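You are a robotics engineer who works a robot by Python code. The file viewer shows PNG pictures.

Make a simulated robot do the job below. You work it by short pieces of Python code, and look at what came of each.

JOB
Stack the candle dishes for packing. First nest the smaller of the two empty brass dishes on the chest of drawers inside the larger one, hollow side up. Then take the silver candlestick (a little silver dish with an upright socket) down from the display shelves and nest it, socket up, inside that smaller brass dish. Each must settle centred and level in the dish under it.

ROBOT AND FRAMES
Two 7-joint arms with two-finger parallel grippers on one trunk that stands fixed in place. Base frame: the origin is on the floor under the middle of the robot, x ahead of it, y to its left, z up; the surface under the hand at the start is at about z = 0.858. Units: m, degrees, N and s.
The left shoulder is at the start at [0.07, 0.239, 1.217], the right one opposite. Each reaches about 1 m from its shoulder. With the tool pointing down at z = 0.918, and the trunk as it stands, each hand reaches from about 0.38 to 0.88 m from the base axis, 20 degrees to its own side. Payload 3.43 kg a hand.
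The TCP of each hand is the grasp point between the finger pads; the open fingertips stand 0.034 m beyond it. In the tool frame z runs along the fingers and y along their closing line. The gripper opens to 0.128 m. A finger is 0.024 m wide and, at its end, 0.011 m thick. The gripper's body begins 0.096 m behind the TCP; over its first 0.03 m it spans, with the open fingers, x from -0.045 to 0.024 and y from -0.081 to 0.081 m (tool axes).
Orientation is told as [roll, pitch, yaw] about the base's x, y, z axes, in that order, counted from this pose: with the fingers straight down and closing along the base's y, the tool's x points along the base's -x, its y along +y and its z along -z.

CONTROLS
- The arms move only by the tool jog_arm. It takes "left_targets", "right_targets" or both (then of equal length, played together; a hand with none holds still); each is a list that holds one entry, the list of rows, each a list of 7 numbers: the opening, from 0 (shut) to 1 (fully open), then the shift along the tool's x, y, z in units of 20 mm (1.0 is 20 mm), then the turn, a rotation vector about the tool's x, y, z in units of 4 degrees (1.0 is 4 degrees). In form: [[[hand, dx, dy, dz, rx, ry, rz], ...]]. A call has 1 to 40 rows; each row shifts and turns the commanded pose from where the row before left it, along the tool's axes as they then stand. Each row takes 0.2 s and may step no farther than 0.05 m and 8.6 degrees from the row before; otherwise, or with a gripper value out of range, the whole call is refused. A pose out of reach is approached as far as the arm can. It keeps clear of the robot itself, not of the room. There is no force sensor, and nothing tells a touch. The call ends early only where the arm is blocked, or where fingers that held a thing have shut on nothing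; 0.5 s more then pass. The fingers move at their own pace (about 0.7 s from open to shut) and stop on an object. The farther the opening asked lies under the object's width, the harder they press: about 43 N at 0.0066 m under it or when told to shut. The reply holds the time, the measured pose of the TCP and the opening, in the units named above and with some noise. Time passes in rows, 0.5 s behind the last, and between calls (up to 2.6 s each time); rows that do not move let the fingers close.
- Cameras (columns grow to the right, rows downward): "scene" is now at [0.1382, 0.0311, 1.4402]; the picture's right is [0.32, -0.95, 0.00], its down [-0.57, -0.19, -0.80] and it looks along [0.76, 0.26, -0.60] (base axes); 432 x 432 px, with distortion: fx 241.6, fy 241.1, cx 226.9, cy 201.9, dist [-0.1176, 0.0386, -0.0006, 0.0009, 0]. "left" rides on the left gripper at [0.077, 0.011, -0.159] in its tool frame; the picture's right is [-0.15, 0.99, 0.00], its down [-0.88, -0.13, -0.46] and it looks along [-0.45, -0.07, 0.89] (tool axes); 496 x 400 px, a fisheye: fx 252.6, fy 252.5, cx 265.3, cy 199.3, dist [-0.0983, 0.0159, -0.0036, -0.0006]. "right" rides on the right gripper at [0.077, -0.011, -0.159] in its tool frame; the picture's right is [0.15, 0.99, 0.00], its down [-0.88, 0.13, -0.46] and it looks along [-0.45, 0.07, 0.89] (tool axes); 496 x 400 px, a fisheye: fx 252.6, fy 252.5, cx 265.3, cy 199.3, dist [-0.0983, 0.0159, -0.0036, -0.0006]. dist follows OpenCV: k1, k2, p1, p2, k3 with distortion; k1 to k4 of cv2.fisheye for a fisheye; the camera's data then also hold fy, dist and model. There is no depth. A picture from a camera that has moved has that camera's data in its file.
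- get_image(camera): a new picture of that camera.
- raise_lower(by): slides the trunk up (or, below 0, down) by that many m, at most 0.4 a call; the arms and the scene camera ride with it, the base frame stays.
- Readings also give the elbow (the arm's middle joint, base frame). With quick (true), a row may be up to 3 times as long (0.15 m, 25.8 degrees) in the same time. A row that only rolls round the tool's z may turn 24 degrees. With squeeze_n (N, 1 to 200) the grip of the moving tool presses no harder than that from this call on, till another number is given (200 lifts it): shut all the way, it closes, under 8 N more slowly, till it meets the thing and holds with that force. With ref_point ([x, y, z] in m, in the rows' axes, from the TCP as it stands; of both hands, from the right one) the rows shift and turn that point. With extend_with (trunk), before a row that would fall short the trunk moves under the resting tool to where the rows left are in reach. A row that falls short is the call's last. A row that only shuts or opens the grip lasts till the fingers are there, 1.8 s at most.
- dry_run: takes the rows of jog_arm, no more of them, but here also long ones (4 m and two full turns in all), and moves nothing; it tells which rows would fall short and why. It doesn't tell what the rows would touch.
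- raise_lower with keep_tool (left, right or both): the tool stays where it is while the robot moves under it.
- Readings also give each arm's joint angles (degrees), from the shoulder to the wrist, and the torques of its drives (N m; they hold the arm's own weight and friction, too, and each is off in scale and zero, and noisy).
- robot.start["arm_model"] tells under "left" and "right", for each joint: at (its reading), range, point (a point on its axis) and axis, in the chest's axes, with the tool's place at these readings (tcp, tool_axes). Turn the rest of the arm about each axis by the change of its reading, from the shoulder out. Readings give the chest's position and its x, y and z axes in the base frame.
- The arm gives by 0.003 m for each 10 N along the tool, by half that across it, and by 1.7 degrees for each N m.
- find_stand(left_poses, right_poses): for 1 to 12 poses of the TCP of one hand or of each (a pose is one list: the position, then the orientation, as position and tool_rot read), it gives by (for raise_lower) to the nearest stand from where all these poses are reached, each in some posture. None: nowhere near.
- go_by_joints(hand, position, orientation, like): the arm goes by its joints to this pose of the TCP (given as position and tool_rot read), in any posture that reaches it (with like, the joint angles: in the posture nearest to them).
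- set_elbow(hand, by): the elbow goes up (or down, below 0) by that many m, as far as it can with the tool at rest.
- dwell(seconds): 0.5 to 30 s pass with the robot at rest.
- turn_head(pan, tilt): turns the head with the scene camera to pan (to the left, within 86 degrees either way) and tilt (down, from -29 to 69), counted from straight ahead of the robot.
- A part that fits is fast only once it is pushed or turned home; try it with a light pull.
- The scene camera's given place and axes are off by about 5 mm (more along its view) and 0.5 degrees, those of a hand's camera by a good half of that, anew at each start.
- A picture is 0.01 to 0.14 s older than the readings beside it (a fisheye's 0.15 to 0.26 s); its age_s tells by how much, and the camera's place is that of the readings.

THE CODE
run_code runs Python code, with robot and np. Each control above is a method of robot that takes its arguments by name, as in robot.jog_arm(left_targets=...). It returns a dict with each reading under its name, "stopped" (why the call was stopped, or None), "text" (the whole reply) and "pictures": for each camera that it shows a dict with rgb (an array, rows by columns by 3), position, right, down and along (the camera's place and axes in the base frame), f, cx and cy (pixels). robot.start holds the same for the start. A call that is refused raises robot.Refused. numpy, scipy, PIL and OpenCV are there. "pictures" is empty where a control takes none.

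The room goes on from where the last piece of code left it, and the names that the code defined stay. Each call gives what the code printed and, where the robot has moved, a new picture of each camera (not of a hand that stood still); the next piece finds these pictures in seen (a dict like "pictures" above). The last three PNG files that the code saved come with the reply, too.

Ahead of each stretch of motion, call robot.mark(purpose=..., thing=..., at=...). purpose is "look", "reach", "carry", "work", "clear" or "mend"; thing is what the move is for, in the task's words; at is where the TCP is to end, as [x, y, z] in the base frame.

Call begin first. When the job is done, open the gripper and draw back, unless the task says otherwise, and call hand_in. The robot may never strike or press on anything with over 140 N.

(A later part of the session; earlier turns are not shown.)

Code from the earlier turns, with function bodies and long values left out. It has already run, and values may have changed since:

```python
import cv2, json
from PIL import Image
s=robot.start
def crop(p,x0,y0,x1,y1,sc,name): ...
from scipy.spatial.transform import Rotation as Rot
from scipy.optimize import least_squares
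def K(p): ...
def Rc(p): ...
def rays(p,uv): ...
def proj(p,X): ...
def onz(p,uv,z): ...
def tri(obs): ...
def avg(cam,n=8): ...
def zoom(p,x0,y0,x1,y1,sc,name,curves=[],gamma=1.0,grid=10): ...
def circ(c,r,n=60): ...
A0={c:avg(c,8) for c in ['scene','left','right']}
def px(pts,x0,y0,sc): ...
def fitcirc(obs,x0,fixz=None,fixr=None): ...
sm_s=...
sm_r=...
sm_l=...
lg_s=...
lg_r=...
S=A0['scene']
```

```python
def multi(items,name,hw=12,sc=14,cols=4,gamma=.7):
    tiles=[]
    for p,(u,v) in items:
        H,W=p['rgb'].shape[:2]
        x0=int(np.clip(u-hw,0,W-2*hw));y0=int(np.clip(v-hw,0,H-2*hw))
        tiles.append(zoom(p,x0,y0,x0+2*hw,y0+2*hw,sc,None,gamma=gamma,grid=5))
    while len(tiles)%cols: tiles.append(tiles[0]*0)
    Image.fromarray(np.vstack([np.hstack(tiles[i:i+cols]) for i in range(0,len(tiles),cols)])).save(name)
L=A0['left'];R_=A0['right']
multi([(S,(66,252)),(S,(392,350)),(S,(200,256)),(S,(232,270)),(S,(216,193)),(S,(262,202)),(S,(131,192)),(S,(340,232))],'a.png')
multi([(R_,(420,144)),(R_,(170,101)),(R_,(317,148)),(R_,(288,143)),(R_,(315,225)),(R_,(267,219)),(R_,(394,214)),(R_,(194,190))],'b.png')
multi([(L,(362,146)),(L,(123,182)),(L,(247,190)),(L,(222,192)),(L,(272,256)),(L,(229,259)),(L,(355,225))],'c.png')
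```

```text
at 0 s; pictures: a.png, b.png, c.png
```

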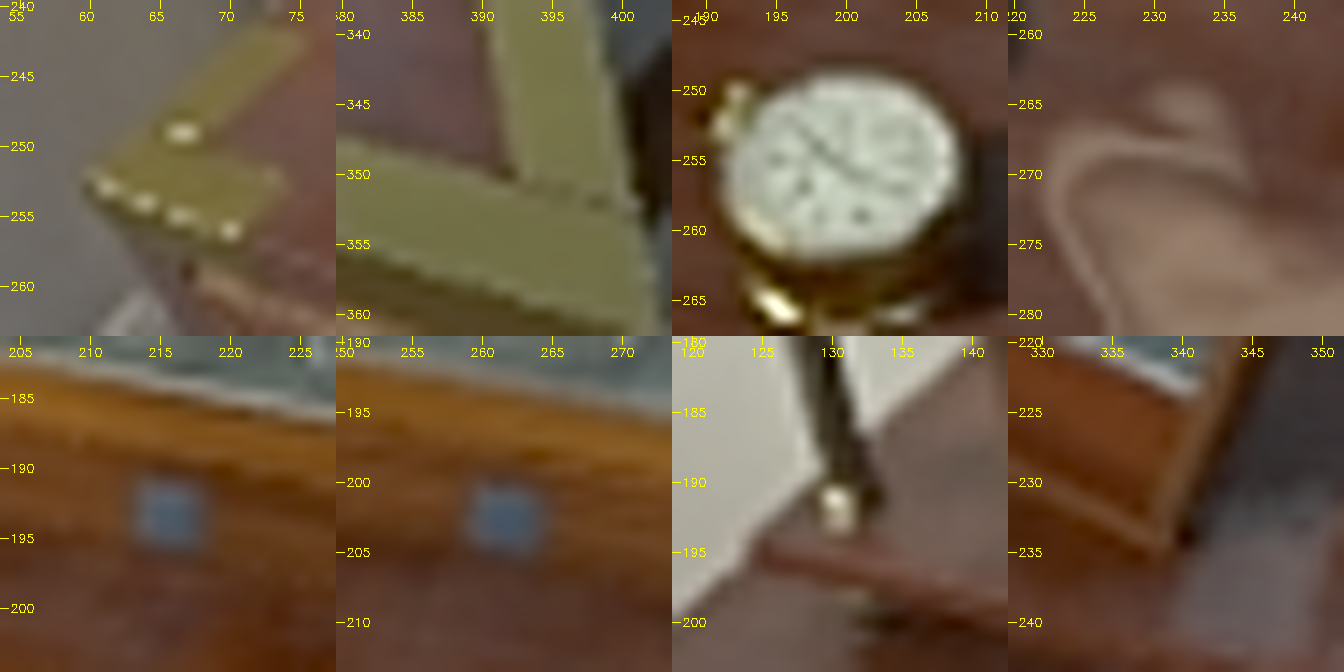

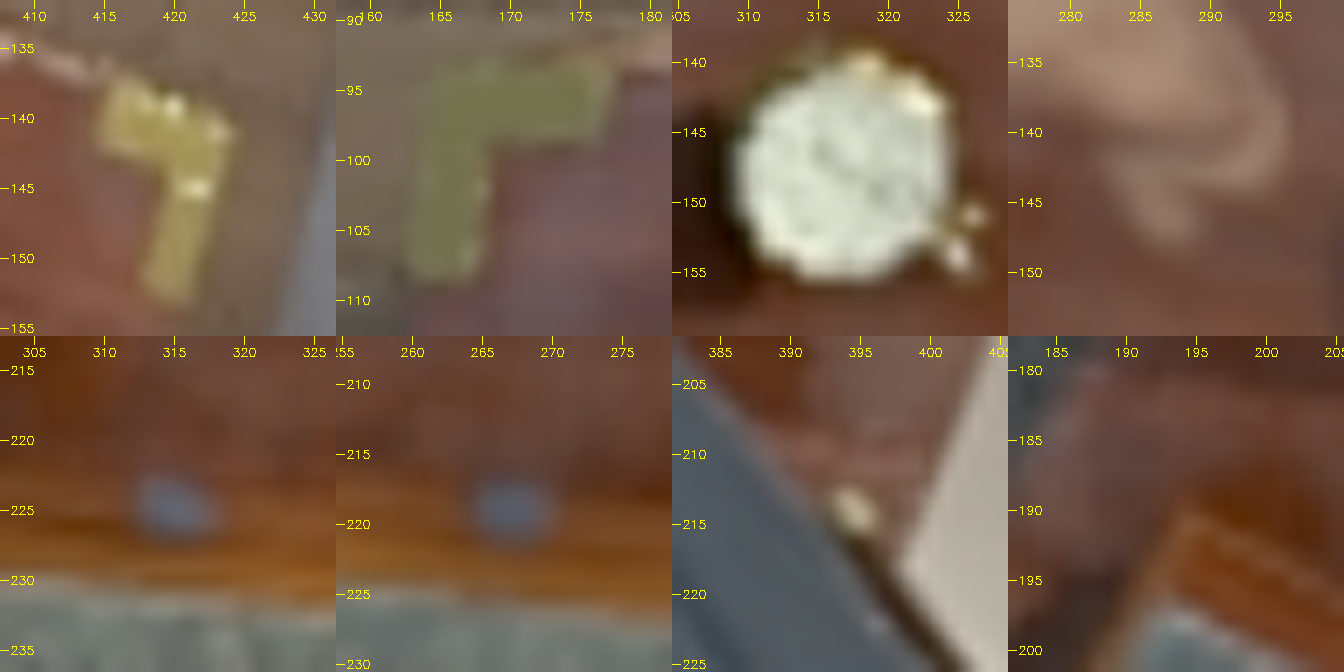

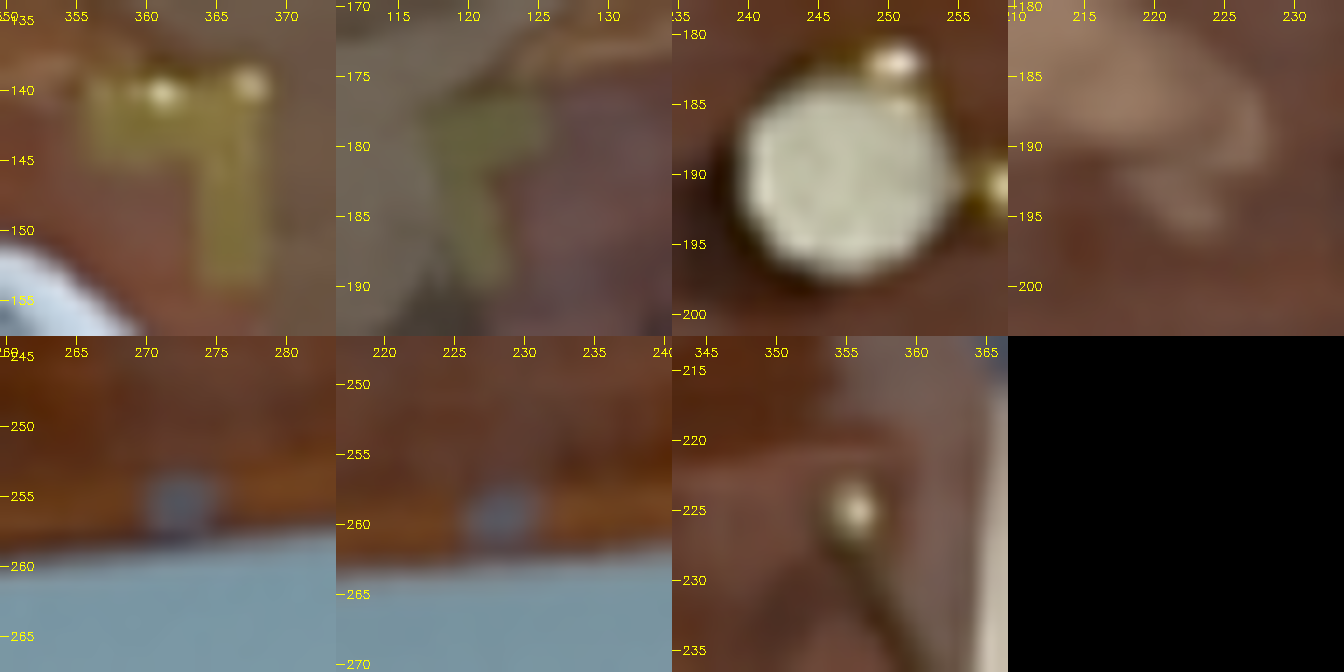

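```python
for k in A0: A0[k]['cam']=k
CORR={c:np.zeros(6) for c in ['scene','left','right']}
def corr(p,C=None):
    c=(C or CORR)[p['cam']]
    R=Rc(p);q=dict(p);q['position']=np.array(p['position'])+R@c[:3]
    R2=R@Rot.from_rotvec(c[3:]).as_matrix()
    q['right'],q['down'],q['along']=R2.T
    return q
PTS={ # name:(obs, on_table)
 'flin':([(S,(67.3,249.9)),(R_,(419.3,143.9)),(L,(363.6,144.9))],1),
 'frin':([(S,(392.6,350.4)),(R_,(168.3,98.7)),(L,(121.2,181.7))],1),
 'clock':([(S,(199.6,255.2)),(R_,(316.7,148.0)),(L,(247,190.2))],0),
 'stain':([(S,(232,265.3)),(R_,(287,146.2)),(L,(223,194.6))],1),
 'b1':([(S,(215.5,193.4)),(R_,(315.1,225)),(L,(272.5,255.8))],0),
 'b2':([(S,(261.7,202.5)),(R_,(267.1,219.1)),(L,(228.4,259.4))],0),
 'knob':([(S,(130.3,191.8)),(R_,(394.5,214.2)),(L,(355.6,225))],0),
 'box':([(S,(338.8,235.2)),(R_,(194.4,189.7))],0),
 'sh1':([(S,(101.6,113.5)),(R_,(435.3,258.7))],0),
 'sh2':([(S,(78.3,25.8)),(R_,(466.6,311.5))],0),
}
CIRC={'small':([(S,sm_s),(R_,sm_r),(L,sm_l)],[.49,.47,.88,.047]),
      'large':([(S,lg_s),(R_,lg_r)],[.49,-.04,.885,.065])}
def circres(p,uv,x,y,z,r):
    q=onz(p,uv,z); dd=q[:,:2]-[x,y]; n=np.linalg.norm(dd,axis=1)
    near=np.c_[np.array([x,y])+dd/n[:,None]*r,np.full(len(q),z)]
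    t=np.c_[-dd[:,1],dd[:,0],0*n]/n[:,None]*1e-4
    a=proj(p,near);tt=proj(p,near+t)-a;tt/=np.linalg.norm(tt,axis=1)[:,None]
    e=uv-a
    return e[:,0]*tt[:,1]-e[:,1]*tt[:,0]
EXTRA=[]
def BA(verbose=True):
    global CORR,XP,XC,ZT
    pn=list(PTS);cn=list(CIRC);cams=['scene','left','right']
    v0=np.r_[np.concatenate([CORR[c] for c in cams]),.858,np.concatenate([tri(PTS[n][0])[0] for n in pn]),np.concatenate([CIRC[n][1] for n in cn])]
    def un(v):
        C={c:v[6*i:6*i+6] for i,c in enumerate(cams)}
        X={n:v[19+3*i:22+3*i] for i,n in enumerate(pn)}
        o=19+3*len(pn)
        return C,v[18],X,{n:v[o+4*i:o+4*i+4] for i,n in enumerate(cn)}
    def res(v):
        C,zt,X,Cc=un(v);out=[(zt-.858)/.003]
        cache={}
        def cp(p):
            if id(p) not in cache: cache[id(p)]=corr(p,C)
            return cache[id(p)]
        for c in cams:
            k=1 if c=='scene' else .6
            out+=list(C[c]/(k*np.array([.004,.004,.007,.007,.007,.007])))
        for n in pn:
            for p,uv in PTS[n][0]: out+=list((proj(cp(p),X[n])[0]-uv)/.5)
            if PTS[n][1]: out.append((X[n][2]-zt)/.001)
        for n in cn:
            for p,uv in CIRC[n][0]: out+=list(circres(cp(p),uv,*Cc[n])/.8)
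        for f in EXTRA: out+=list(f(C))
        return np.array(out)
    r=least_squares(res,v0,x_scale=.005,loss='soft_l1',f_scale=2)
    CORR,ZT,XP,XC=un(r.x)
    sd=np.sqrt(np.diag(np.linalg.inv(r.jac.T@r.jac)));sC,szt,sX,sCc=un(sd)
    if verbose:
        print('rms',np.sqrt(np.mean(r.fun**2)),'zt',ZT,szt)
        for c in cams: print(c,np.round(CORR[c][:3]*1000,1),np.round(np.degrees(CORR[c][3:]),2))
        for n in pn: print(n,XP[n].round(4),sX[n].round(4),[tuple(np.round(proj(corr(p),XP[n])[0]-uv,1).tolist()) for p,uv in PTS[n][0]])
        for n in cn: print(n,XC[n].round(4),sCc[n].round(4),[round(float(np.sqrt(np.mean(circres(corr(p),uv,*XC[n])**2))),2) for p,uv in CIRC[n][0]])
BA()
Sc=corr(S)
zs=XP['sh1'][2]
print('shelf front',onz(Sc,px([(310,342),(700,381),(1000,424),(1265,463)],0,0,3),zs))
print('shelf back',onz(Sc,px([(390,306),(750,334),(1000,365),(1210,393)],0,0,3),zs))
for dz in [0.008,.012,.016]:
    q=onz(Sc,px([(237,550),(790,552),(513,625)],188,80,20),zs+dz);print(dz,q,np.linalg.norm(q[0]-q[1]),q[:2].mean(0))
```

```text
rms 0.4178571402994642 zt 0.859798328307528 0.003076159600156316
scene [ 2.4  6.9 -2.5] [-0.16  0.57 -0.08]
left [ 1.5  0.5 -0.2] [ 0.03  0.12 -0.1 ]
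right [-0.2  0.3  0.7] [-0.    0.02  0.01]
flin [0.4448 0.6712 0.8599] [0.0035 0.0045 0.0032] [(0.3, 0.1), (0.3, -0.0), (0.1, -0.2)]
frin [ 0.4455 -0.273   0.8598] [0.0034 0.0041 0.0032] [(-0.2, 0.1), (0.1, 0.2), (-0.5, 0.0)]
clock [0.5493 0.2436 0.8919] [0.0036 0.003  0.0048] [(0.3, 0.0), (0.3, -0.1), (0.0, -0.0)]
stain [0.5685 0.1502 0.8599] [0.0035 0.003  0.0032] [(0.3, 0.2), (0.1, -0.0), (0.2, 0.0)]
b1 [0.8218 0.2955 0.9207] [0.0054 0.0035 0.0055] [(0.2, -0.3), (-0.1, 0.0), (0.2, -0.5)]
b2 [0.8202 0.1206 0.921 ] [0.0053 0.0032 0.0054] [(0.1, -0.0), (0.1, -0.0), (0.1, -0.0)]
knob [0.7452 0.6278 0.9029] [0.0054 0.0053 0.006 ] [(-0.0, -0.1), (-0.1, 0.1), (-0.0, -0.2)]
box [ 0.7513 -0.1451  0.9052] [0.0057 0.004  0.0064] [(-0.2, -0.0), (-0.2, -0.0)]
sh1 [0.7246 0.6419 1.2163] [0.0054 0.0066 0.0043] [(0.0, 0.0), (0.0, -0.0)]
sh2 [0.732  0.6502 1.453 ] [0.0056 0.0073 0.0033] [(-0.1, -0.0), (-0.1, -0.0)]
small [0.4925 0.4709 0.8772 0.0477] [0.0034 0.0036 0.0044 0.0006] [0.38, 0.31, 0.45]
large [ 0.4923 -0.0419  0.8794  0.0655] [0.0035 0.0031 0.0049 0.0007] [0.24, 0.27]
shelf front [[ 0.7242568   0.63591299  1.21625831]
 [ 0.72854984  0.2062213   1.21625831]
 [ 0.72363308 -0.04627425  1.21625831]
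 [ 0.72870398 -0.24630877  1.21625831]]
shelf back [[ 0.87065386  0.64302504  1.21625831]
 [ 0.8844903   0.1997411   1.21625831]
 [ 0.88261373 -0.05182366  1.21625831]
 [ 0.88814504 -0.24580883  1.21625831]]
0.008 [[0.84645056 0.35430706 1.22425831]
 [0.87366452 0.27110728 1.22425831]
 [0.82144927 0.29780776 1.22425831]] 0.08753743596667345 [0.86005754 0.31270717 1.22425831]
0.012 [[0.83298974 0.34812807 1.22825831]
 [0.85969013 0.26649839 1.22825831]
 [0.80846026 0.29269499 1.22825831]] 0.08588547926833384 [0.84633993 0.30731323 1.22825831]
0.016 [[0.81952891 0.34194907 1.23225831]
 [0.84571574 0.26188949 1.23225831]
 [0.79547124 0.28758222 1.23225831]] 0.08423352256999415 [0.83262233 0.30191928 1.23225831]
at 0 s; pictures: none, as the robot has not moved
```

```python
R0=np.diag([-1.,1,-1])
def Rt(rpy): return Rot.from_euler('xyz',rpy,degrees=True).as_matrix()@R0
def rpy_of(R): return Rot.from_matrix(R@R0.T).as_euler('xyz',degrees=True)
def seg(a,b,n=12): return np.linspace(a,b,n)
def fingers(pos,rpy,op):
    out=[]
    for sg in (-1,1):
        y=sg*op/2;y2=sg*(op/2+.011)
        c=[[-.012,y,-.03],[-.012,y,.034],[.012,y,.034],[.012,y,-.03]]
        for i in range(3): out.append(seg(c[i],c[i+1]))
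        out+= [seg([.012,y,.034],[.012,y2,.034],6),seg([.012,y2,.034],[-.012,y2,.034],6),seg([-.012,y,0],[.012,y,0],6)]
    return np.vstack(out)@Rt(rpy).T+np.array(pos)
F=fingers(s['left_position'],s['left_tool_rot'],.128)
zoom(corr(L),90,140,210,290,7,'a.png',[F],gamma=.9)
zoom(corr(L),325,130,465,280,7,'b.png',[F],gamma=.8)
def rows_between(p0,R0_,p1,R1,op,n=1):
    rv=Rot.from_matrix(R0_.T@R1).as_rotvec()
    out=[];R=R0_
    for i in range(n):
        out.append([op]+list(R.T@(np.array(p1)-p0)/n/.02)+list(np.degrees(rv)/n/4))
        R=R@Rot.from_rotvec(rv/n).as_matrix()
    return out
def dry(way,start,hand='left'):
    p,R=np.array(start[0]),Rt(start[1]);rows=[]
    for q,e in way:
        rows+=rows_between(p,R,q,Rt(e),1.);p,R=np.array(q),Rt(e)
    r=robot.dry_run(**{hand+'_targets':[[list(map(float,x)) for x in rows]]})
    return r
st=(s['left_position'],s['left_tool_rot'])
r=dry([([.4925,.471,1.02],[0,0,0]),([.4925,.471,.905],[0,0,0]),([.4925,.471,.99],[0,0,0]),([.4925,-.042,.99],[0,0,0]),([.4925,-.042,.91],[0,0,0])],st)
print(r)
```

```text
{'stopped': None, 'text': 'left hand would fall short: row 4, 5 (row 4: joint 1, 2 at its end (1 is at the shoulder); short by 0.184 m and 0.0 degrees; another posture of the arm reaches the last pose; with extend_with the robot looks for a place from which the rows are in reach)', 'left hand would fall short': 'row 4, 5 (row 4: joint 1, 2 at its end (1 is at the shoulder); short by 0.184 m and 0.0 degrees; another posture of the arm reaches the last pose; with extend_with the robot looks for a place from which the rows are in reach)', 'pictures': {}}
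at 0 s; pictures: scene, a.png, b.png
```

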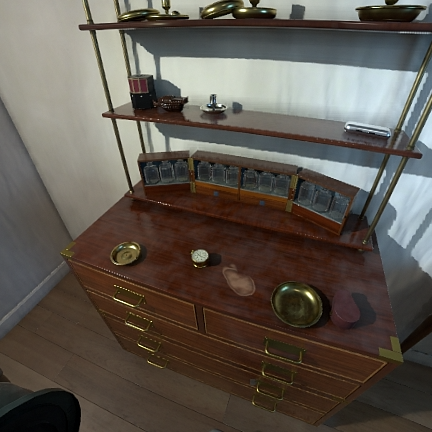

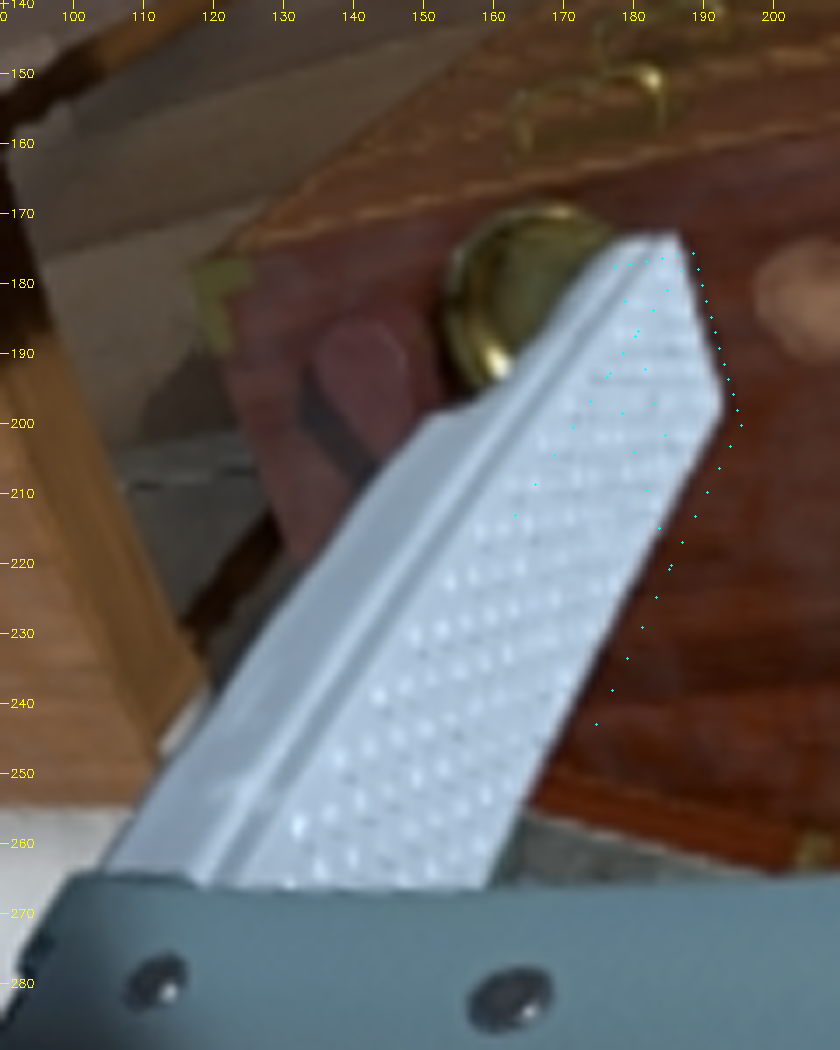

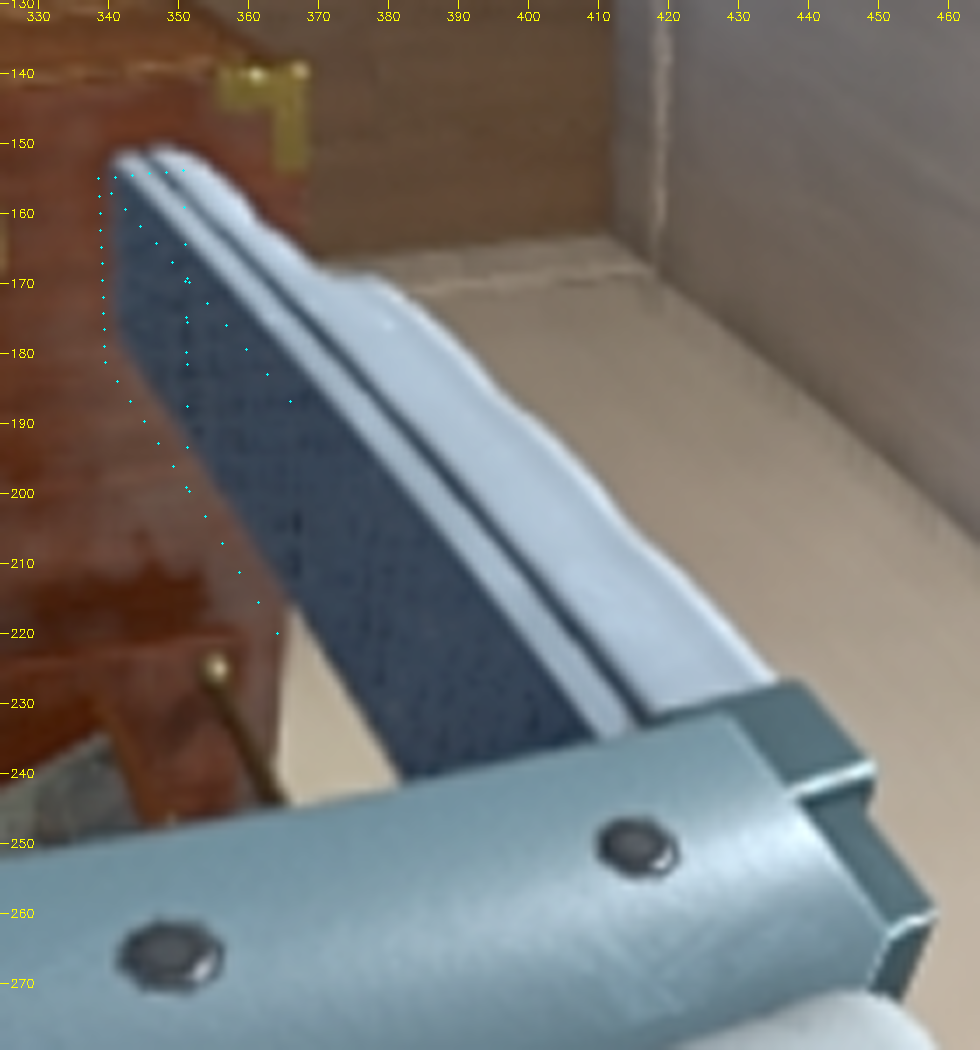

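```python
AM=s['arm_model']
CH_P=np.array(s['chest position']);CH_R=np.array(s['chest axes']).T
def fk(q,hand='left',chp=None):
    m=AM[hand];R=np.eye(3);t=np.zeros(3);pts=[]
    for i in range(7):
        a=np.array(m['axis'][i]);a=a/np.linalg.norm(a);p=np.array(m['point'][i])
        pts.append(R@p+t)
        Ri=Rot.from_rotvec(a*np.radians(q[i]-m['at'][i])).as_matrix()
        t=t+R@(p-Ri@p);R=R@Ri
    c=CH_P if chp is None else chp
    return CH_R@(R@np.array(m['tcp'])+t)+c,CH_R@R@np.array(m['tool_axes']).T,np.array(pts)@CH_R.T+c
print(fk(s['left_joint angles']))
def ik(pos,rpy,q0,hand='left',w=0.002):
    rg=np.array(AM[hand]['range']);Rg=Rt(rpy);mid=rg.mean(1);half=(rg[:,1]-rg[:,0])/2
    def res(q):
        p,R,_=fk(q,hand)
        return np.r_[(p-pos)*10,Rot.from_matrix(R@Rg.T).as_rotvec()*3,w*10*((q-mid)/half)**3]
    r=least_squares(res,np.clip(q0,rg[:,0]+1,rg[:,1]-1),bounds=(rg[:,0],rg[:,1]),x_scale=10)
    return r.x,np.linalg.norm(r.fun[:6]),fk(r.x,hand)[2][3]
np.set_printoptions(suppress=True,precision=4,linewidth=160)
for yaw in [0,-30,-60,-90,30]:
    q=np.array([30,50,0,90,0,60,0.])
    for pos in [[.4925,.471,1.05],[.4925,.471,.905],[.4925,.2,.99],[.4925,-.042,.99],[.4925,-.042,.91]]:
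        q,e,el=ik(pos,[0,0,yaw],q);print(yaw,pos,q.round(0),round(e,4),el.round(2))
```

```text
(array([0.27426184, 0.34362509, 1.50943276]), array([[-1.00000724e+00, -8.15856325e-04,  4.04218688e-04],
       [-8.24711784e-04,  1.00000224e+00,  5.85536271e-04],
       [-4.04519474e-04,  5.85533173e-04, -1.00001014e+00]]), array([[0.07070147, 0.16310105, 1.21711621],
       [0.07070193, 0.23920135, 1.21720206],
       [0.04486516, 0.31201844, 1.31988602],
       [0.01042483, 0.46911621, 1.57509369],
       [0.09144491, 0.4408967 , 1.64798126],
       [0.2741453 , 0.3434117 , 1.74543531],
       [0.27418603, 0.34344491, 1.69043469]]))
0 [0.4925, 0.471, 1.05] [ 103.   76.  -95.  112.  -84.   96. -143.] 0.0001 [0.21 0.65 1.25]
0 [0.4925, 0.471, 0.905] [  78.   75.  -88.  112.  -96.   82. -143.] 0.0001 [0.21 0.65 1.19]
0 [0.4925, 0.2, 0.99] [ 100.   45. -102.  124.  -86.   82. -102.] 0.0001 [0.39 0.52 1.27]
0 [0.4925, -0.042, 0.99] [ 101.   11. -102.  108.  -82.   77.  -85.] 0.0 [0.49 0.29 1.3 ]
0 [0.4925, -0.042, 0.91] [  92.   11. -104.  107.  -92.   77.  -83.] 0.0 [0.5  0.29 1.22]
-30 [0.4925, 0.471, 1.05] [-24. 134.   1. 112. -57.  53. 171.] 0.0003 [0.22 0.55 1.48]
-30 [0.4925, 0.471, 0.905] [-44. 141.  -5. 112. -58.  27. 172.] 0.0006 [0.33 0.51 1.43]
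-30 [0.4925, 0.2, 0.99] [-42. 147.  18. 118. -39.  36. 172.] 1.0336 [0.34 0.46 1.47]
-30 [0.4925, -0.042, 0.99] [-58. 147.  41. 115. -34.  32. 172.] 2.3133 [0.4  0.45 1.39]
-30 [0.4925, -0.042, 0.91] [-66. 147.  39. 114. -39.  27. 172.] 2.3537 [0.42 0.46 1.34]
-60 [0.4925, 0.471, 1.05] [-26. 125.  12. 112. -66.  63. 148.] 0.0001 [0.21 0.59 1.43]
-60 [0.4925, 0.471, 0.905] [-45. 125.  11. 112. -78.  46. 155.] 0.0003 [0.27 0.59 1.37]
-60 [0.4925, 0.2, 0.99] [-48. 147.  33. 119. -61.  47. 172.] 0.4589 [0.36 0.46 1.44]
-60 [0.4925, -0.042, 0.99] [-66. 147.  60. 113. -60.  52. 172.] 1.7861 [0.42 0.45 1.35]
-60 [0.4925, -0.042, 0.91] [-66. 147.  51. 116. -62.  42. 172.] 1.9499 [0.42 0.45 1.35]
-90 [0.4925, 0.471, 1.05] [-27. 121.  16. 112. -69.  67. 120.] 0.0001 [0.2  0.6  1.41]
-90 [0.4925, 0.471, 0.905] [-46. 123.  14. 112. -80.  49. 126.] 0.0002 [0.27 0.59 1.36]
-90 [0.4925, 0.2, 0.99] [-56. 144.  47. 124. -78.  58. 164.] 0.0004 [0.38 0.47 1.4 ]
-90 [0.4925, -0.042, 0.99] [-66. 147.  66. 124. -77.  56. 172.] 1.4266 [0.42 0.45 1.36]
-90 [0.4925, -0.042, 0.91] [-66. 147.  57. 125. -82.  47. 172.] 1.6843 [0.42 0.45 1.35]
30 [0.4925, 0.471, 1.05] [ 104.   76.  -96.  112.  -84.   96. -113.] 0.0001 [0.21 0.65 1.25]
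30 [0.4925, 0.471, 0.905] [  77.   75.  -87.  112.  -96.   83. -113.] 0.0 [0.21 0.65 1.19]
30 [0.4925, 0.2, 0.99] [ 100.   45. -102.  124.  -86.   82.  -72.] 0.0001 [0.39 0.52 1.27]
30 [0.4925, -0.042, 0.99] [ 102.   11. -102.  108.  -82.   77.  -55.] 0.0 [0.49 0.29 1.3 ]
30 [0.4925, -0.042, 0.91] [  92.   11. -104.  107.  -92.   77.  -53.] 0.0 [0.5  0.29 1.22]
at 0 s; pictures: none, as the robot has not moved
```

```python
q0=np.array(s['left_joint angles'])
for yaw in [0,20]:
  for seed in [[103,76,-95,112,-84,96,-143],[70,55,-70,112,-100,105,-143]]:
    qa,e,el=ik([.4925,.471,1.03],[0,0,yaw],np.array(seed,float),w=1e-6);print('goal',yaw,qa.round(0),e,el)
    for t in np.linspace(0,1,6):
        p,R,pts=fk(q0+(qa-q0)*t);print('  ',p.round(3),rpy_of(R).round(0),pts[3].round(2))
for y1,y2 in [(0,-40),(-10,-45),(0,-60)]:
    q=np.array([92,11,-104,107,-92,77,-83.]);print()
    for pos,e in [([.4925,-.042,1.0],[0,0,0]),([.56,.13,1.15],[0,-30,y1/2]),([.66,.30,1.31],[0,-60,y1]),([.81,.30,1.27],[0,-60,y1]),([.63,.3,1.3],[0,-60,y1]),([.55,.1,1.1],[0,-60,(y1+y2)/2]),([.48,-.03,.98],[0,-60,y2]),([.48,-.03,.92],[0,-60,y2])]:
        q,er,el=ik(pos,e,q);print(pos,e,q.round(0),round(er,4),el.round(2),fk(q)[2][5].round(2))
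print('right')
q=np.array(s['right_joint angles'])
for pos,e in [([.55,.12,1.42],[0,-30,12]),([.66,.23,1.31],[0,-60,25]),([.81,.29,1.27],[0,-60,25]),([.63,.2,1.3],[0,-60,25]),([.55,.1,1.1],[0,-60,25]),([.48,-.05,.98],[0,-60,25]),([.48,-.05,.92],[0,-60,25])]:
    q,er,el=ik(pos,e,q,'right');print(pos,e,q.round(0),round(er,4),el.round(2),fk(q,'right')[2][5].round(2))
# left wall
print(onz(Sc,px([(0,1015),(205,805)],0,0,3),0.0))
```

```text
goal 0 [ 101.   76.  -96.  113.  -85.   94. -143.] 2.3716635378370416e-11 [0.2047 0.6467 1.2406]
   [0.274 0.344 1.509] [ 0. -0.  0.] [0.01 0.47 1.58]
   [0.259 0.503 1.43 ] [-10.  -4.  18.] [-0.05  0.56  1.48]
   [0.278 0.59  1.294] [-17.  -0.  26.] [-0.05  0.62  1.36]
   [0.341 0.591 1.159] [-18.   4.  23.] [0.01 0.66 1.27]
   [0.422 0.535 1.069] [-13.   3.  13.] [0.1  0.67 1.22]
   [0.493 0.471 1.03 ] [-0. -0.  0.] [0.2  0.65 1.24]
goal 0 [  76.   75.  -65.  113.  -89.  102. -143.] 1.0098338837293361e-07 [0.2109 0.6448 1.1964]
   [0.274 0.344 1.509] [ 0. -0.  0.] [0.01 0.47 1.58]
   [0.272 0.489 1.435] [-7. -3. 15.] [-0.03  0.56  1.49]
   [0.291 0.576 1.315] [-11.  -0.  21.] [-0.02  0.62  1.39]
   [0.343 0.592 1.188] [-12.   3.  20.] [0.02 0.66 1.29]
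   [0.416 0.549 1.088] [-8.  3. 12.] [0.11 0.67 1.22]
   [0.492 0.471 1.03 ] [-0.  0.  0.] [0.21 0.64 1.2 ]
goal 20 [ 102.   76.  -96.  113.  -85.   94. -123.] 1.906447826559963e-11 [0.2047 0.6467 1.2411]
   [0.274 0.344 1.509] [ 0. -0.  0.] [0.01 0.47 1.58]
   [0.259 0.503 1.43 ] [-10.  -3.  22.] [-0.05  0.56  1.48]
   [0.278 0.59  1.293] [-17.   2.  33.] [-0.05  0.62  1.36]
   [0.341 0.591 1.159] [-17.   7.  34.] [0.01 0.66 1.27]
   [0.422 0.534 1.069] [-11.   7.  29.] [0.1  0.67 1.22]
   [0.493 0.471 1.03 ] [-0. -0. 20.] [0.2  0.65 1.24]
goal 20 [  75.   75.  -64.  113.  -89.  102. -123.] 1.9106304360722096e-08 [0.2111 0.6446 1.195 ]
   [0.274 0.344 1.509] [ 0. -0.  0.] [0.01 0.47 1.58]
   [0.272 0.488 1.435] [-7. -2. 18.] [-0.03  0.56  1.49]
   [0.291 0.575 1.315] [-11.   1.  29.] [-0.02  0.62  1.39]
   [0.343 0.592 1.188] [-11.   5.  32.] [0.03 0.66 1.29]
   [0.416 0.549 1.088] [-7.  5. 28.] [0.11 0.67 1.22]
   [0.492 0.471 1.03 ] [-0.  0. 20.] [0.21 0.64 1.19]

[0.4925, -0.042, 1.0] [0, 0, 0] [ 103.   11. -102.  108.  -81.   78.  -85.] 0.0 [0.49 0.29 1.3 ] [ 0.49 -0.04  1.24]
[0.56, 0.13, 1.15] [0, -30, 0.0] [ 119.   36. -100.  127.  -98.   82.  -89.] 0.0001 [0.4  0.46 1.39] [0.44 0.13 1.35]
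[0.66, 0.3, 1.31] [0, -60, 0] [ 117.   58.  -88.  121. -119.   77. -114.] 0.0001 [0.3  0.58 1.34] [0.46 0.3  1.43]
[0.81, 0.3, 1.27] [0, -60, 0] [ 110.   47.  -94.   96. -123.   62. -122.] 0.0 [0.37 0.53 1.32] [0.61 0.3  1.39]
[0.63, 0.3, 1.3] [0, -60, 0] [ 117.   60.  -87.  126. -119.   79. -112.] 0.0001 [0.28 0.59 1.33] [0.43 0.3  1.42]
[0.55, 0.1, 1.1] [0, -60, -20.0] [  88.   42.  -87.  144. -148.   84.  -96.] 0.1431 [0.41 0.5  1.21] [0.37 0.17 1.22]
[0.48, -0.03, 0.98] [0, -60, -40] [  33.   20.  -53.  144. -164.   88. -146.] 0.0874 [0.31 0.36 0.88] [0.33 0.11 1.1 ]
[0.48, -0.03, 0.92] [0, -60, -40] [  11.   11.  -36.  139. -164.   80. -172.] 0.1846 [0.18 0.3  0.81] [0.34 0.12 1.04]

[0.4925, -0.042, 1.0] [0, 0, 0] [ 103.   11. -102.  108.  -81.   78.  -85.] 0.0 [0.49 0.29 1.3 ] [ 0.49 -0.04  1.24]
[0.56, 0.13, 1.15] [0, -30, -5.0] [117.  37. -99. 127. -98.  81. -94.] 0.0001 [0.39 0.47 1.38] [0.44 0.14 1.35]
[0.66, 0.3, 1.31] [0, -60, -10] [ 113.   62.  -83.  119. -113.   69. -127.] 0.0 [0.28 0.6  1.31] [0.46 0.34 1.43]
[0.81, 0.3, 1.27] [0, -60, -10] [ 109.   50.  -92.   94. -115.   54. -135.] 0.0 [0.35 0.55 1.31] [0.61 0.34 1.39]
[0.63, 0.3, 1.3] [0, -60, -10] [ 112.   64.  -81.  125. -113.   71. -124.] 0.0001 [0.27 0.61 1.3 ] [0.43 0.34 1.42]
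[0.55, 0.1, 1.1] [0, -60, -27.5] [  80.   47.  -78.  144. -145.   76. -108.] 0.0873 [0.38 0.53 1.17] [0.38 0.19 1.22]
[0.48, -0.03, 0.98] [0, -60, -45] [  51.   30.  -73.  143. -164.   76. -127.] 0.0005 [0.38 0.43 0.98] [0.34 0.11 1.1 ]
[0.48, -0.03, 0.92] [0, -60, -45] [  14.   15.  -41.  138. -164.   77. -168.] 0.0023 [0.2  0.33 0.82] [0.34 0.11 1.04]

[0.4925, -0.042, 1.0] [0, 0, 0] [ 103.   11. -102.  108.  -81.   78.  -85.] 0.0 [0.49 0.29 1.3 ] [ 0.49 -0.04  1.24]
[0.56, 0.13, 1.15] [0, -30, 0.0] [ 119.   36. -100.  127.  -98.   82.  -89.] 0.0001 [0.4  0.46 1.39] [0.44 0.13 1.35]
[0.66, 0.3, 1.31] [0, -60, 0] [ 117.   58.  -88.  121. -119.   77. -114.] 0.0001 [0.3  0.58 1.34] [0.46 0.3  1.43]
[0.81, 0.3, 1.27] [0, -60, 0] [ 110.   47.  -94.   96. -123.   62. -122.] 0.0 [0.37 0.53 1.32] [0.61 0.3  1.39]
[0.63, 0.3, 1.3] [0, -60, 0] [ 117.   60.  -87.  126. -119.   79. -112.] 0.0001 [0.28 0.59 1.33] [0.43 0.3  1.42]
[0.55, 0.1, 1.1] [0, -60, -30.0] [  78.   48.  -76.  144. -144.   74. -112.] 0.0579 [0.38 0.54 1.16] [0.38 0.2  1.22]
[0.48, -0.03, 0.98] [0, -60, -60] [  57.   38.  -76.  139. -149.   55. -138.] 0.0003 [0.37 0.48 1.03] [0.38 0.15 1.1 ]
[0.48, -0.03, 0.92] [0, -60, -60] [  47.   38.  -75.  134. -155.   51. -144.] 0.0003 [0.34 0.48 0.98] [0.38 0.15 1.04]
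right
[0.55, 0.12, 1.42] [0, -30, 12] [ 138.    2.  -90.   77.  -70.   89. -114.] 0.0001 [ 0.36 -0.22  1.54] [0.43 0.1  1.62]
[0.66, 0.23, 1.31] [0, -60, 25] [ 121.   -2.  -94.   89. -118.   65. -100.] 0.0001 [ 0.44 -0.19  1.43] [0.47 0.14 1.43]
[0.81, 0.29, 1.27] [0, -60, 25] [ 110.  -17.  -96.   46. -113.   51. -127.] 0.0003 [ 0.45 -0.08  1.35] [0.62 0.2  1.39]
[0.63, 0.2, 1.3] [0, -60, 25] [ 122.    2.  -94.   99. -119.   68.  -95.] 0.0001 [ 0.44 -0.22  1.44] [0.44 0.11 1.42]
[0.55, 0.1, 1.1] [0, -60, 25] [ 106.   10. -105.  131. -146.   82.  -71.] 0.0002 [ 0.48 -0.28  1.33] [0.36 0.01 1.22]
[0.48, -0.05, 0.98] [0, -60, 25] [  75.   33.  -96.  144. -164.   88.  -93.] 0.4467 [ 0.43 -0.44  1.11] [ 0.34 -0.12  1.12]
[0.48, -0.05, 0.92] [0, -60, 25] [   4.   12.  -23.  144. -164.   82. -172.] 0.4335 [ 0.13 -0.32  0.8 ] [ 0.32 -0.18  1.04]
[[ 0.2336  1.4664 -0.    ]
 [ 0.7723  1.4848 -0.    ]]
at 0 s; pictures: none, as the robot has not moved
```

```python
def show(r):
    print(r['stopped'],{k:r[k] for k in r if k.startswith('left_') or k in('clock','chest position')})
robot.mark(purpose='reach',thing='smaller brass dish',at=[.4925,.471,.905])
r=robot.go_by_joints(hand='left',position=[.4925,.471,.985],orientation=[0,0,0],like=[85,75,-85,113,-89,92,-143])
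show(r);print(r['text'])
```

```text
None {'clock': 5.2, 'left_position': [0.4928, 0.4709, 0.986], 'left_tool_rot': [-0.1, -0.1, 0.1], 'left_opening': 0.128, 'left_joint angles': [81.5, 76.1, -78.8, 114.1, -90.9, 93.4, -142.3], 'left_joint torques': [16.08, 2.62, 8.51, 0.15, -0.18, 0.15, 0.07], 'left_elbow': [0.2028, 0.6465, 1.2014], 'chest position': [0.0035, 0.0024, 1.2174]}
clock: 5.2
left_position: [0.4928, 0.4709, 0.986]
left_tool_rot: [-0.1, -0.1, 0.1]
left_opening: 0.128
left_joint angles: [81.5, 76.1, -78.8, 114.1, -90.9, 93.4, -142.3]
left_joint torques: [16.08, 2.62, 8.51, 0.15, -0.18, 0.15, 0.07]
left_elbow: [0.2028, 0.6465, 1.2014]
right_position: [0.4381, 0.0572, 1.5124]
right_tool_rot: [-0.1, 0.1, 0.0]
right_opening: 0.128
right_joint angles: [148.9, -0.3, -97.1, 55.5, -34.6, 115.3, -114.7]
right_joint torques: [17.55, 8.03, 4.35, -6.84, -0.13, 0.03, 0.15]
right_elbow: [0.2965, -0.2042, 1.581]
trunk travel left (down, up): [-0.698, 0.242]
chest position: [0.0035, 0.0024, 1.2174]
chest axes: [[1.0, -0.0001, -0.0029], [0.0, 1.0, -0.0022], [0.0029, 0.0022, 1.0]]
head pan, tilt: [18.8, 36.7]
at 5 s; pictures: scene, left
```

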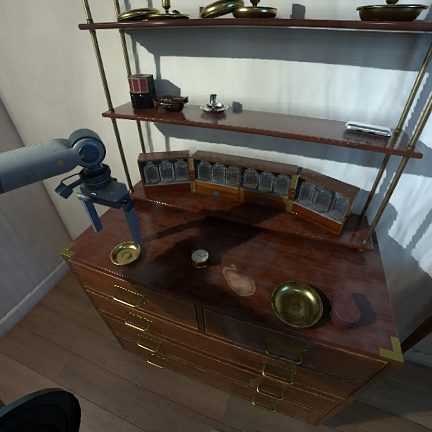

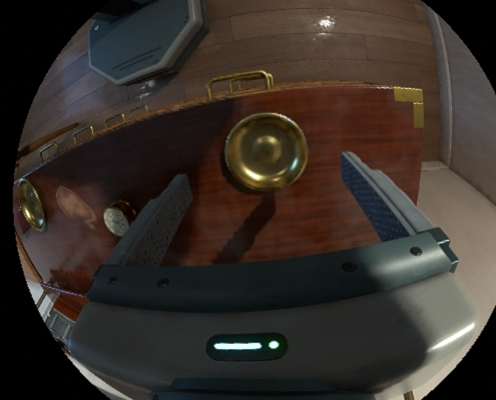

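```python
def grab(c,n=6):
    p=avg(c,n);p['cam']=c;return p
L1=grab('left');S1=grab('scene');R1=grab('right');r1=r
zoom(corr(L1),212,100,322,205,10,'a.png',[circ(XC['small'][:3],XC['small'][3])],gamma=.7)
F=fingers(r['left_position'],r['left_tool_rot'],.128)
zoom(corr(S1),70,185,160,275,11,'b.png',[F],gamma=.7)
multi([(L1,(412,102)),(L1,(117,220)),(L1,(88,226)),(L1,(183,184)),(L1,(345,165)),(L1,(31,205))],'c.png',hw=28,sc=8,cols=3,gamma=.6)
for n in ['flin','clock','stain']:print(n,proj(corr(L1),XP[n]))
```

```text
flin [[410.1038 100.8242]]
clock [[113.2399 222.4667]]
stain [[ 90.8257 226.297 ]]
at 5 s; pictures: a.png, b.png, c.png
```

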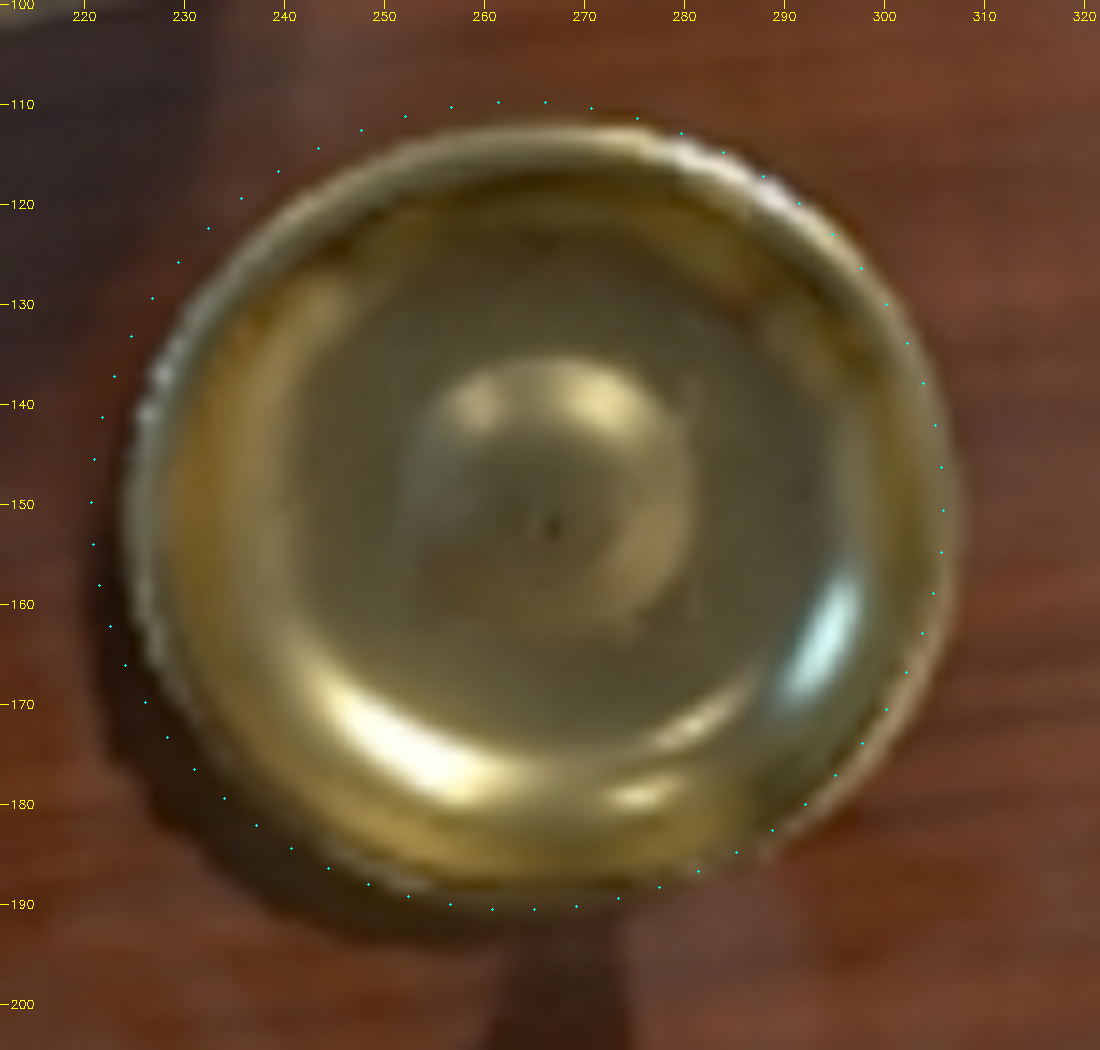

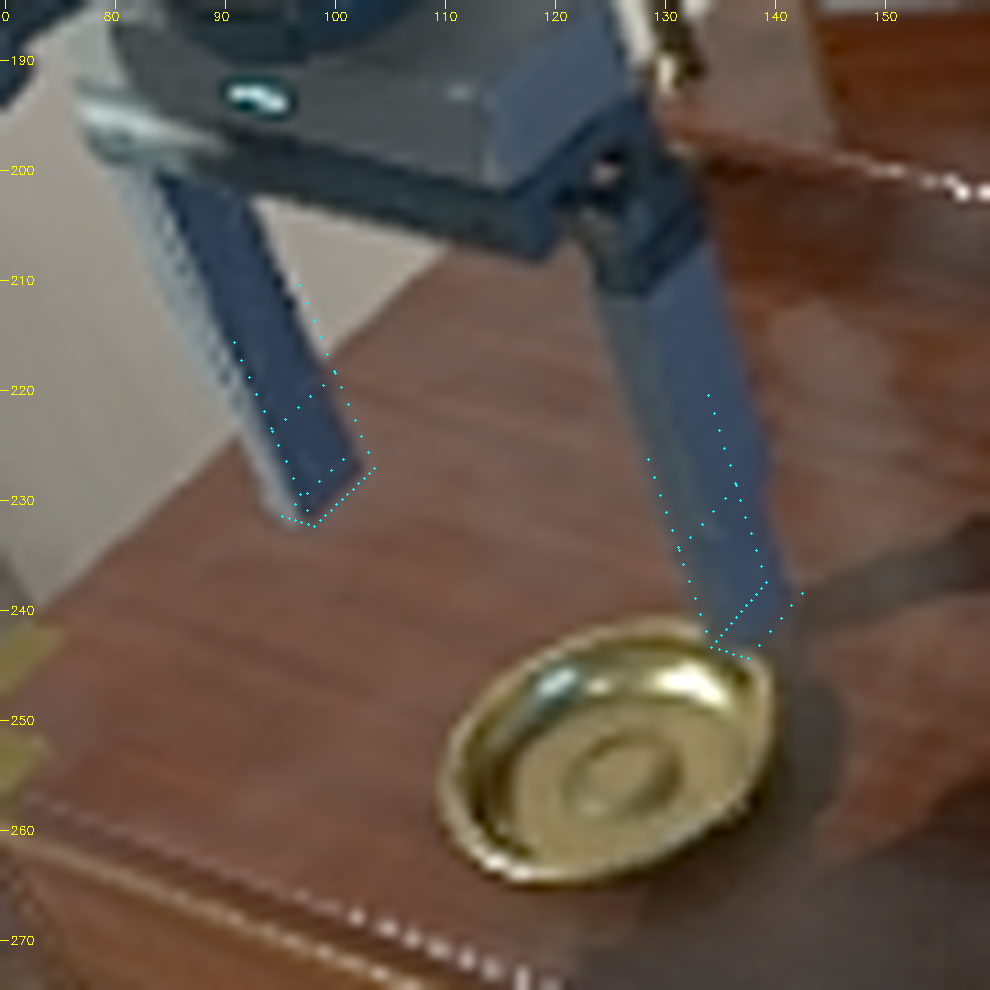

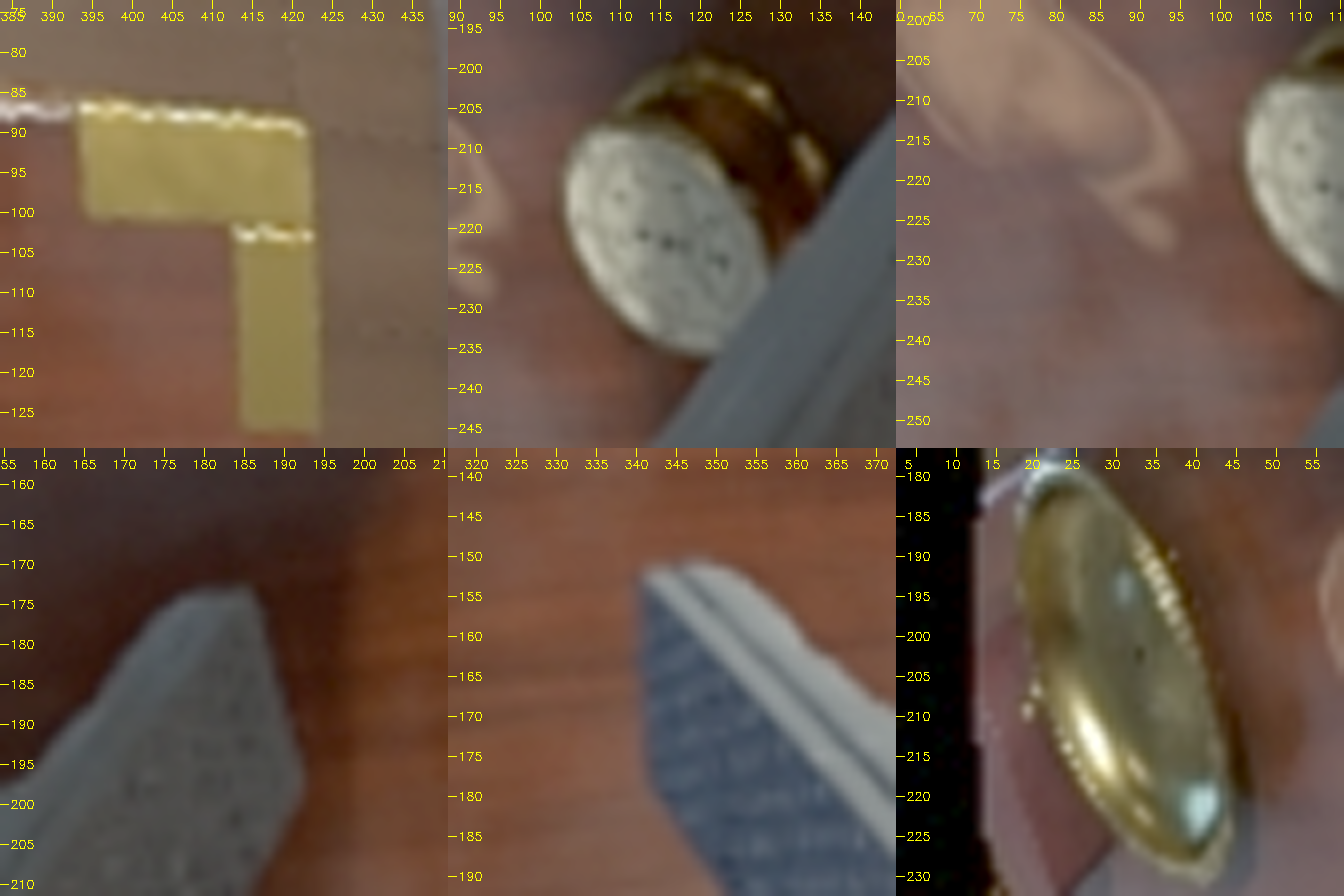

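```python
Fr=fingers(r['right_position'],r['right_tool_rot'],.128)
a=zoom(corr(R1),160,140,210,190,12,None,[Fr],gamma=.6,grid=5);b=zoom(corr(R1),325,162,375,212,12,None,[Fr],gamma=.6,grid=5)
Image.fromarray(np.hstack([a,b])).save('a.png')
zoom(corr(R1),340,100,450,190,10,'b.png',[F,circ(XC['small'][:3],XC['small'][3])],gamma=.7)
zoom(corr(L1),5,170,65,240,14,'c.png',[circ(XC['large'][:3],XC['large'][3])],gamma=.6)
```

```text
at 5 s; pictures: a.png, b.png, c.png
```

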